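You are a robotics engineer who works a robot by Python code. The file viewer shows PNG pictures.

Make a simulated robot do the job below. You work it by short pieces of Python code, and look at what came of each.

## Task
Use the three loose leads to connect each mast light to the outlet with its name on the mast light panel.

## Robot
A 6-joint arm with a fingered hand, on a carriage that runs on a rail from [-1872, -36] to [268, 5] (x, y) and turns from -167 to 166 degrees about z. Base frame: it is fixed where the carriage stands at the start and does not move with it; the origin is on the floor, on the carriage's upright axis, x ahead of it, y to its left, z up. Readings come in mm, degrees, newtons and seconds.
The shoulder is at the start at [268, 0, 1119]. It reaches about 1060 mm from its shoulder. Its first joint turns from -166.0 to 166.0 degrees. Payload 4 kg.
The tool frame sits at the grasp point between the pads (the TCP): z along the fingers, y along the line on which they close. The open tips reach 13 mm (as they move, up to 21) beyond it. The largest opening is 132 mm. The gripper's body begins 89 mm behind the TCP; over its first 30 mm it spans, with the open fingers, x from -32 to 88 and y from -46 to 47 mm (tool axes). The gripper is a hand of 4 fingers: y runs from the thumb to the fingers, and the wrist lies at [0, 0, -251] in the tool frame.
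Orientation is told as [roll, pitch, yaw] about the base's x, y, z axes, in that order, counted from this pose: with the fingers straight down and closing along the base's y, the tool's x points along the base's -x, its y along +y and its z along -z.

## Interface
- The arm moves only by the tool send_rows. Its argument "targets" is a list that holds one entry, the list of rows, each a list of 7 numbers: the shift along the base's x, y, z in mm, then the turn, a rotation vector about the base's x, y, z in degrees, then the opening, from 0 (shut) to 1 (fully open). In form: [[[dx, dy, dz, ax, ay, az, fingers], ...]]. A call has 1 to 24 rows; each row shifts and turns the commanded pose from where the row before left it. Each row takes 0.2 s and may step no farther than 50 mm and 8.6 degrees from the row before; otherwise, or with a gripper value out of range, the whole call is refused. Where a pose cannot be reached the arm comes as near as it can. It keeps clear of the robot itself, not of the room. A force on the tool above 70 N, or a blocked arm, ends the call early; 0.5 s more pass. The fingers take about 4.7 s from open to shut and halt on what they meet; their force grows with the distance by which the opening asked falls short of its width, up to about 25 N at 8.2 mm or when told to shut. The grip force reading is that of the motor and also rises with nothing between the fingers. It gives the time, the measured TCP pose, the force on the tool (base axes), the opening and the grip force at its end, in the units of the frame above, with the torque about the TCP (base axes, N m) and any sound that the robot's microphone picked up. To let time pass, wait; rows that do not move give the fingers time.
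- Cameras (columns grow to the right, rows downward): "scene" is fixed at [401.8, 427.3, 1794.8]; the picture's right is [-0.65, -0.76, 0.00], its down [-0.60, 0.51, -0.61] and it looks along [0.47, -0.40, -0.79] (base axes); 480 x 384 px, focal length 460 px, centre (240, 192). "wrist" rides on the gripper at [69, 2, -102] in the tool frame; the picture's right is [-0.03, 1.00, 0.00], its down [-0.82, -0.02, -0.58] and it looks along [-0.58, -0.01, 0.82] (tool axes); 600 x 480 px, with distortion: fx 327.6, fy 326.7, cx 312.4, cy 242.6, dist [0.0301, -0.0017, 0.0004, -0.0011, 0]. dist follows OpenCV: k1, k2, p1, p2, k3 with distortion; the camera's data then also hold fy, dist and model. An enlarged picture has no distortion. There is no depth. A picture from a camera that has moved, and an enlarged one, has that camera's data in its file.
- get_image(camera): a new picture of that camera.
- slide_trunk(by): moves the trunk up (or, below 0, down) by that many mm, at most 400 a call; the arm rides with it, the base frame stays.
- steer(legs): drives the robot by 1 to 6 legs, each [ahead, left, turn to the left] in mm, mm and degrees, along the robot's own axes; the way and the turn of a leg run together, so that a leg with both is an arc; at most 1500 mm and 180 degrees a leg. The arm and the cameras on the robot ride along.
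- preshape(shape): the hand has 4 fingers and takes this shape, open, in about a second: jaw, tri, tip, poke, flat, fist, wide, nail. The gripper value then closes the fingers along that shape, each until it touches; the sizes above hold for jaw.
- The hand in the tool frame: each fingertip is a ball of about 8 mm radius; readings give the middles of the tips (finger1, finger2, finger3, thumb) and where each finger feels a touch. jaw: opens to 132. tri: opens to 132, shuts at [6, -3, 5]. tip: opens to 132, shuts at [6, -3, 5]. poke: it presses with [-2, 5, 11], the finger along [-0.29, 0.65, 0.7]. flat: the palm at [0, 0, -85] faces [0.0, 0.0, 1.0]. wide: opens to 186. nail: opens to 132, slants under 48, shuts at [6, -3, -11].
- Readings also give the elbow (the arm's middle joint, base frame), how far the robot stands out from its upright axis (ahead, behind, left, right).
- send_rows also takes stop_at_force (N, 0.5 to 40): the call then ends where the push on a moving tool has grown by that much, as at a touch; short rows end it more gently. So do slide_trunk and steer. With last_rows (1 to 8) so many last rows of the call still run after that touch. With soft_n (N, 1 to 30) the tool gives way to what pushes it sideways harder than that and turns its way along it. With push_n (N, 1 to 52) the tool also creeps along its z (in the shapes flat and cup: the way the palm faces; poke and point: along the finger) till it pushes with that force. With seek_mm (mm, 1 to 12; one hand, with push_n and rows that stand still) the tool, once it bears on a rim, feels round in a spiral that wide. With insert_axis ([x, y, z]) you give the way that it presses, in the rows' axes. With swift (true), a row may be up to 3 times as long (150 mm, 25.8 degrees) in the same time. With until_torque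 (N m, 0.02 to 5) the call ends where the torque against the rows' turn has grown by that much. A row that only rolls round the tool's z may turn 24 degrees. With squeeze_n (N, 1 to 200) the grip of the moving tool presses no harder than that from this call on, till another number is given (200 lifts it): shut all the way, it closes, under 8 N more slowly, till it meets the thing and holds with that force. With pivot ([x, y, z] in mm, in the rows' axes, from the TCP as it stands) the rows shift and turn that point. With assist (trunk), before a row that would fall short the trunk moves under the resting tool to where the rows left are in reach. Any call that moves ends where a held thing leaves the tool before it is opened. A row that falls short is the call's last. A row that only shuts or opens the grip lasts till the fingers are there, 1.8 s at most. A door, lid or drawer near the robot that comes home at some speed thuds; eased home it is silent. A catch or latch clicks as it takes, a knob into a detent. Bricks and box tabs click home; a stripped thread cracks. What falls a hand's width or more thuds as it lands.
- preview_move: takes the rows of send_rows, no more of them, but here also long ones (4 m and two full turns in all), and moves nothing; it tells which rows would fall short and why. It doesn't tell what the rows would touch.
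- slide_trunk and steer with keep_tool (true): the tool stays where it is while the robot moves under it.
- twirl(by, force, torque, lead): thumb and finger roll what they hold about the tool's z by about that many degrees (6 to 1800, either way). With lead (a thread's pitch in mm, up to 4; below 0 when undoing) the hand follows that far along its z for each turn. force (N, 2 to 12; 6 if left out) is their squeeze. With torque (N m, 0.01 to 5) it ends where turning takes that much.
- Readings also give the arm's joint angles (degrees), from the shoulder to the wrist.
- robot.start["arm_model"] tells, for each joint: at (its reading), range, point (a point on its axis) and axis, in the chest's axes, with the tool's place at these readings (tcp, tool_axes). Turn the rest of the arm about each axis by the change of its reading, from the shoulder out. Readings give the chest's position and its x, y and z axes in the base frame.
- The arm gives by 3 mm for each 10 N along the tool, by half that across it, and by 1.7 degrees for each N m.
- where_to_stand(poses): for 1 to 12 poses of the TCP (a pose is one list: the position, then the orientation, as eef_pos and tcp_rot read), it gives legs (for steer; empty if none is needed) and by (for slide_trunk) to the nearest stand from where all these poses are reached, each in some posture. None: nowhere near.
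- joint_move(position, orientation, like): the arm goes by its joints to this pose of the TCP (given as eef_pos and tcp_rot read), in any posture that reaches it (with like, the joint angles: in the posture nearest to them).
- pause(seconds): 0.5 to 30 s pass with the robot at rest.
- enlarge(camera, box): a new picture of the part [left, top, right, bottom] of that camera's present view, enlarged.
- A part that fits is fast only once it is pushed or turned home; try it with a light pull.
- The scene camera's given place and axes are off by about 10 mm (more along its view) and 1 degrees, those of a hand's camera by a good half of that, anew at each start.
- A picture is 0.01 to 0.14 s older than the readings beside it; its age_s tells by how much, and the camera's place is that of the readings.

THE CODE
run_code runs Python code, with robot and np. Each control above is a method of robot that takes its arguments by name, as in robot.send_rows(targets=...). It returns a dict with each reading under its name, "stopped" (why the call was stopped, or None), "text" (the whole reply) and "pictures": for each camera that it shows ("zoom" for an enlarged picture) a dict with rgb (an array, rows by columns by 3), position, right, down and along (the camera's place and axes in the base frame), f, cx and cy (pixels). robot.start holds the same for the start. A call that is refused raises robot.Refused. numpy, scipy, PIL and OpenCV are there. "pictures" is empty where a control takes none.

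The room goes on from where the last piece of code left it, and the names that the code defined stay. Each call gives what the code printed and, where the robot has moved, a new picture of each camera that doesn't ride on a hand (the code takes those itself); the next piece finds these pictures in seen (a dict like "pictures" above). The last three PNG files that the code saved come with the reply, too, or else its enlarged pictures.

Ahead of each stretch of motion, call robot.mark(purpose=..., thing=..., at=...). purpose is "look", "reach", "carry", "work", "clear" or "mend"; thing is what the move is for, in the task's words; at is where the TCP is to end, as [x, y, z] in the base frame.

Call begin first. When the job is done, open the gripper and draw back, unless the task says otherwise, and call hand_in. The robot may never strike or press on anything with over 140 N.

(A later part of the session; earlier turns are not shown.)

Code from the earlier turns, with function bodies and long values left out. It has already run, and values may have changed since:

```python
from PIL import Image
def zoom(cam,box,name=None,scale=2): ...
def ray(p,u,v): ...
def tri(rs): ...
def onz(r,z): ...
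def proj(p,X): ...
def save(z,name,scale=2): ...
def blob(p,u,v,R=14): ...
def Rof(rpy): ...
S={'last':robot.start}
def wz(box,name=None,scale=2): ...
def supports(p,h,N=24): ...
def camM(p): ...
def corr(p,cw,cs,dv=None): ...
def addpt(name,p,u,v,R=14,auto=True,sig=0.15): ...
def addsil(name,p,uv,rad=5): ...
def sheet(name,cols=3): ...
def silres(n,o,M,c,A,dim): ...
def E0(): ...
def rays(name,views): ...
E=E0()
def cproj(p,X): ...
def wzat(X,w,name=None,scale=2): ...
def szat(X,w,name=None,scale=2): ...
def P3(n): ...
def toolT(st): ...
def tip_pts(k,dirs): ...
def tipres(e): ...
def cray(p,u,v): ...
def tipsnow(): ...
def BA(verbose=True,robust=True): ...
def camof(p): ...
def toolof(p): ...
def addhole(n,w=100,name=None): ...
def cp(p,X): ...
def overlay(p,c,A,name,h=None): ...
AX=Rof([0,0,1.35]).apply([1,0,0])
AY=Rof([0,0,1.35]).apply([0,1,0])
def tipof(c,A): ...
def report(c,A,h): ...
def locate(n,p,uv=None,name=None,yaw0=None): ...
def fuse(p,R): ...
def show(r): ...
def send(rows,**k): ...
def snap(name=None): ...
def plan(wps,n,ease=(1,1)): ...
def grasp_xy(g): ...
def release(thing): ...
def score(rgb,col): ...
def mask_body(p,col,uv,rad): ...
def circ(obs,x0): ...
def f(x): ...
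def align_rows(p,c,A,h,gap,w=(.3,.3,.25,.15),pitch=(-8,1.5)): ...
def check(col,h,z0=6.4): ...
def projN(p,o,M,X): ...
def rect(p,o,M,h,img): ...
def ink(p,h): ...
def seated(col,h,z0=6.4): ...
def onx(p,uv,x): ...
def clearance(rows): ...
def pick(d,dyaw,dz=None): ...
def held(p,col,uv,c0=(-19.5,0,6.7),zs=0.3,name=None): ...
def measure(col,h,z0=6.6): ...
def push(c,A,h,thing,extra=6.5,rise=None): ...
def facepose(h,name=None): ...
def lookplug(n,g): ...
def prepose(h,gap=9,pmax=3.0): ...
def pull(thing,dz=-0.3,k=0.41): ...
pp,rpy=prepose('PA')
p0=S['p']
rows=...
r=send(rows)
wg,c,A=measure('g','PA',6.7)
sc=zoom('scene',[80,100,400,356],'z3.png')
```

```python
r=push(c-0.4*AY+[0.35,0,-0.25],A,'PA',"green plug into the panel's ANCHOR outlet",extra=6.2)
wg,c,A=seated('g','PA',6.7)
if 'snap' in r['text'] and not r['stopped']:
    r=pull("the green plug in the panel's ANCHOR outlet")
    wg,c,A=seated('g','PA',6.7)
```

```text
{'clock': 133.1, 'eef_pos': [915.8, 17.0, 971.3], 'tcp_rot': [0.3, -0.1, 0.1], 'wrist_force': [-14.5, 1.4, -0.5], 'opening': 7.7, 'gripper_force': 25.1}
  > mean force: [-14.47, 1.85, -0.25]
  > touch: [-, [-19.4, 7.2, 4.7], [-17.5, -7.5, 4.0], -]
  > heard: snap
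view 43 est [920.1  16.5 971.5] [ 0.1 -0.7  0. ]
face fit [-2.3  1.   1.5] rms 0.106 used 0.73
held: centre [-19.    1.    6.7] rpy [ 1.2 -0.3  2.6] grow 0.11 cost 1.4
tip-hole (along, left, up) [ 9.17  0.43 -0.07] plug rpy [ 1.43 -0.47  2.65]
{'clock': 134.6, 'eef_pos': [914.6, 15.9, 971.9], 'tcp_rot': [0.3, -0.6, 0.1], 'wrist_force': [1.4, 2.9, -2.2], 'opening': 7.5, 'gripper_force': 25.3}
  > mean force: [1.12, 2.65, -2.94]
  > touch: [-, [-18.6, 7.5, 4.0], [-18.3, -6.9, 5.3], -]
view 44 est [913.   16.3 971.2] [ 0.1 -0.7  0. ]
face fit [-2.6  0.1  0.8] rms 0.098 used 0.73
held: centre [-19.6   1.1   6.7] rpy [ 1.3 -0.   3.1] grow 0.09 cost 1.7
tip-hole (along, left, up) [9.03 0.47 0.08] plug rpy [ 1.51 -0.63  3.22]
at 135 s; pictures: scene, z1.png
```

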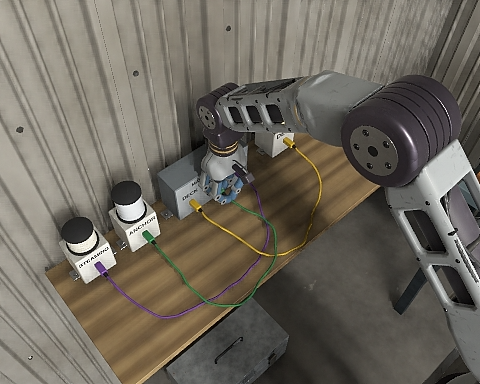

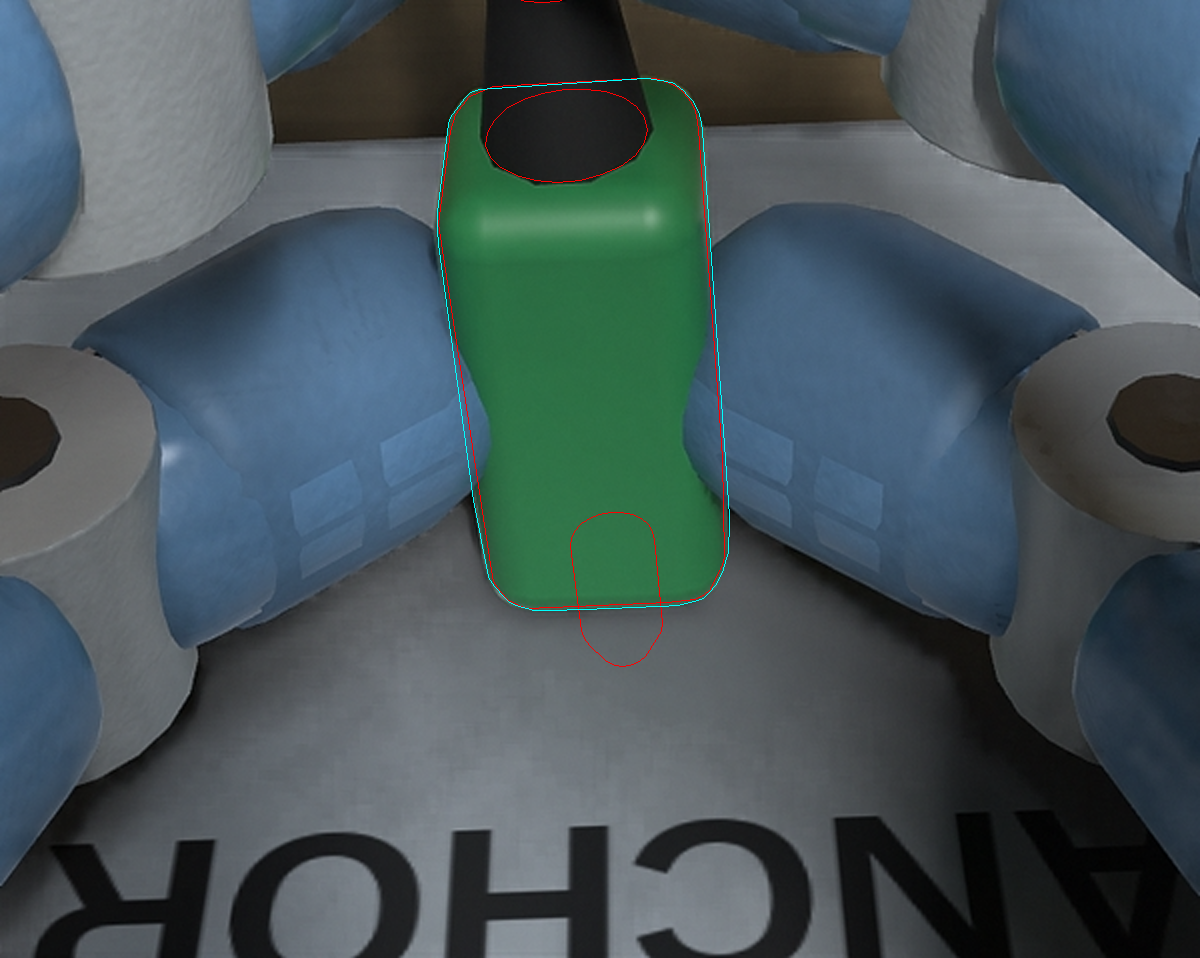

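```python
release('right plug of the green lead')
robot.mark(purpose='clear',thing='the three leads',at=[720,-60,1130])
r=send(plan([((840,0,1070),(0,0,0),0.5),((720,-60,1130),(0,0,0),1.0)],14))
w=snap()
tiles=[]
for h,col in (('LS','p'),('LA','g'),('LD','y'),('PS','p'),('PA','g'),('PD','y')):
    c=E[h]-AX*E['dim'][0]/2;p=szat(c+[8,0,8],60);overlay(p,c,Rof([0,0,1.35]).as_matrix(),'t.png');tiles.append(np.array(Image.open('t.png').resize((500,400))))
zoom('scene',[40,70,400,358],'z3.png');save(w,'w.png')
Image.fromarray(np.vstack([np.hstack(tiles[:3]),np.hstack(tiles[3:])])).save('z1.png')
```

```text
{'clock': 136.7, 'eef_pos': [899.3, 14.6, 1003.6], 'tcp_rot': [0.2, -0.7, 0.0], 'wrist_force': [-0.2, -0.1, 0.2], 'opening': 32.8, 'gripper_force': 0.0}
{'clock': 140.0, 'eef_pos': [720.3, -60.8, 1130.6], 'tcp_rot': [0.2, -0.1, 0.0], 'wrist_force': [1.2, -0.4, -0.7], 'opening': 93.8, 'gripper_force': 0.1}
view 45 est [ 720.   -60.6 1129.9] [ 0.1 -0.1  0. ]
at 140 s; pictures: scene, z3.png, w.png, z1.png
```

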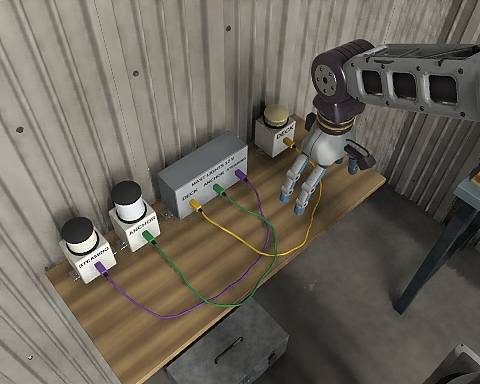

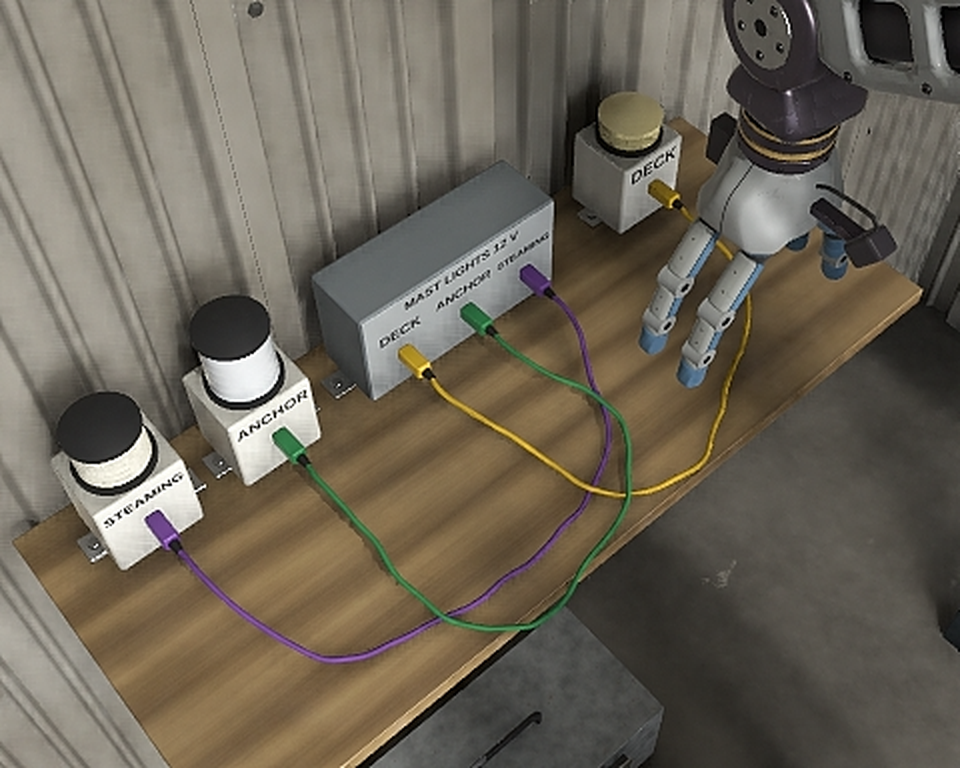

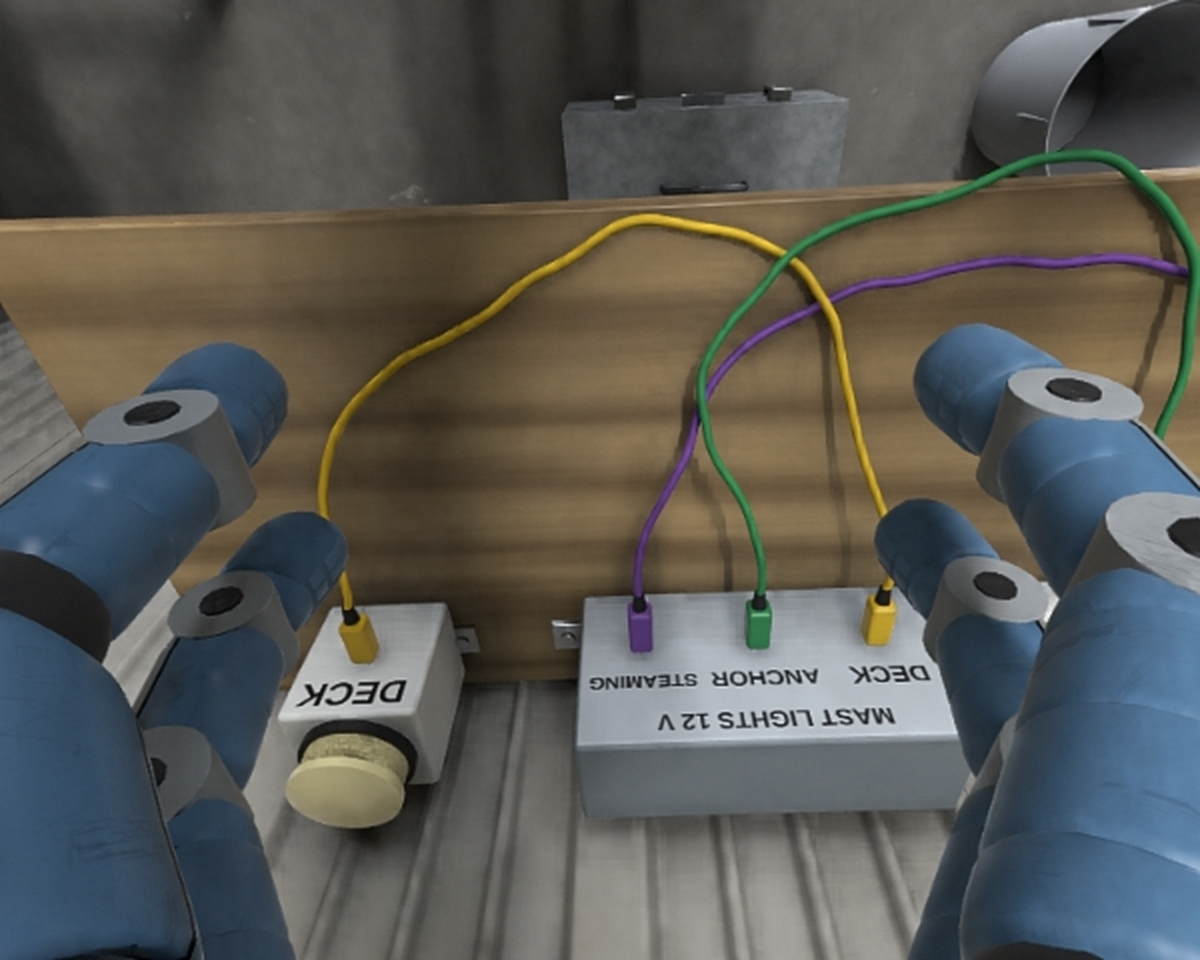

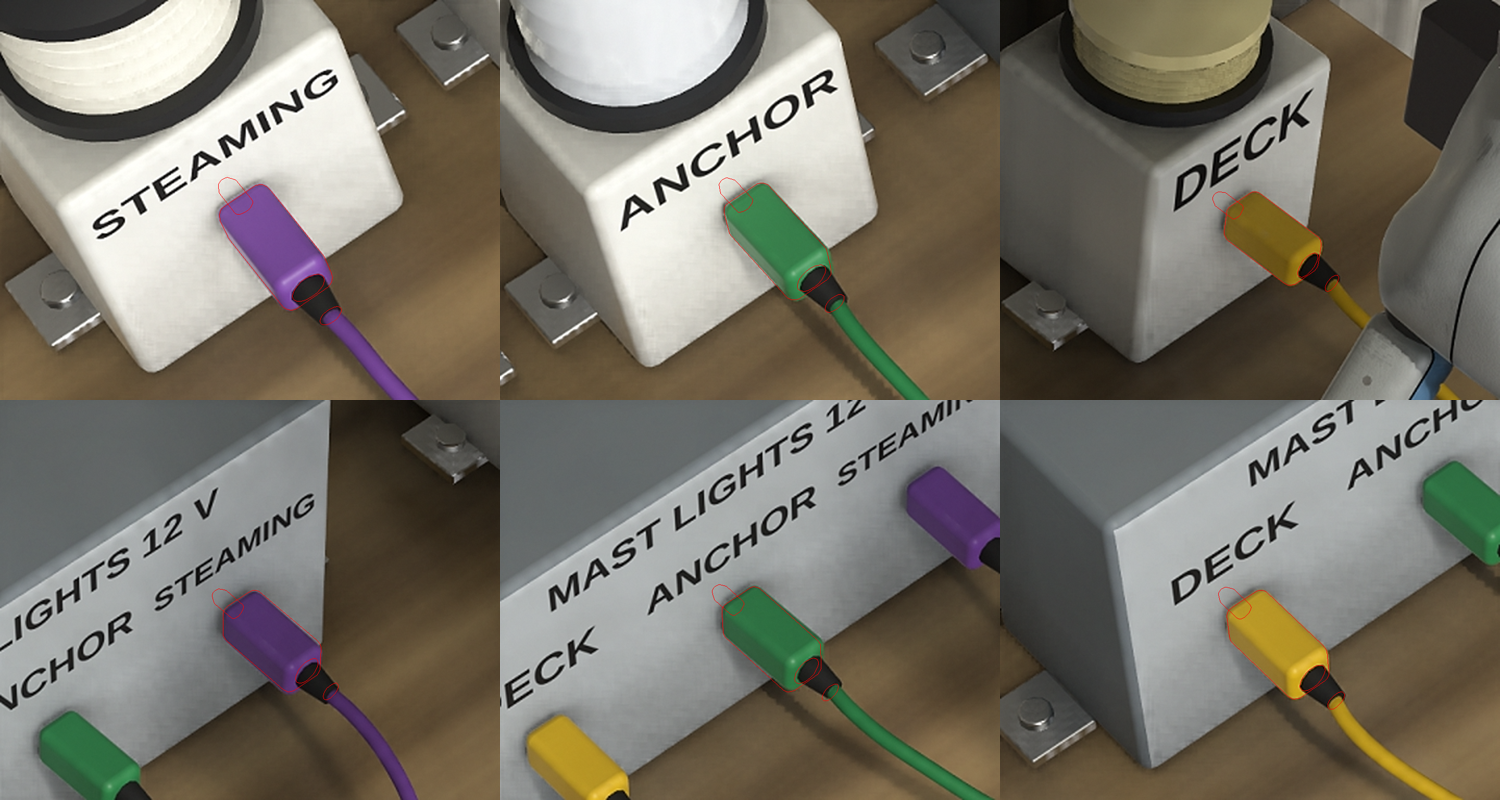

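Request:
hand_in()

```text
Handed in.
```

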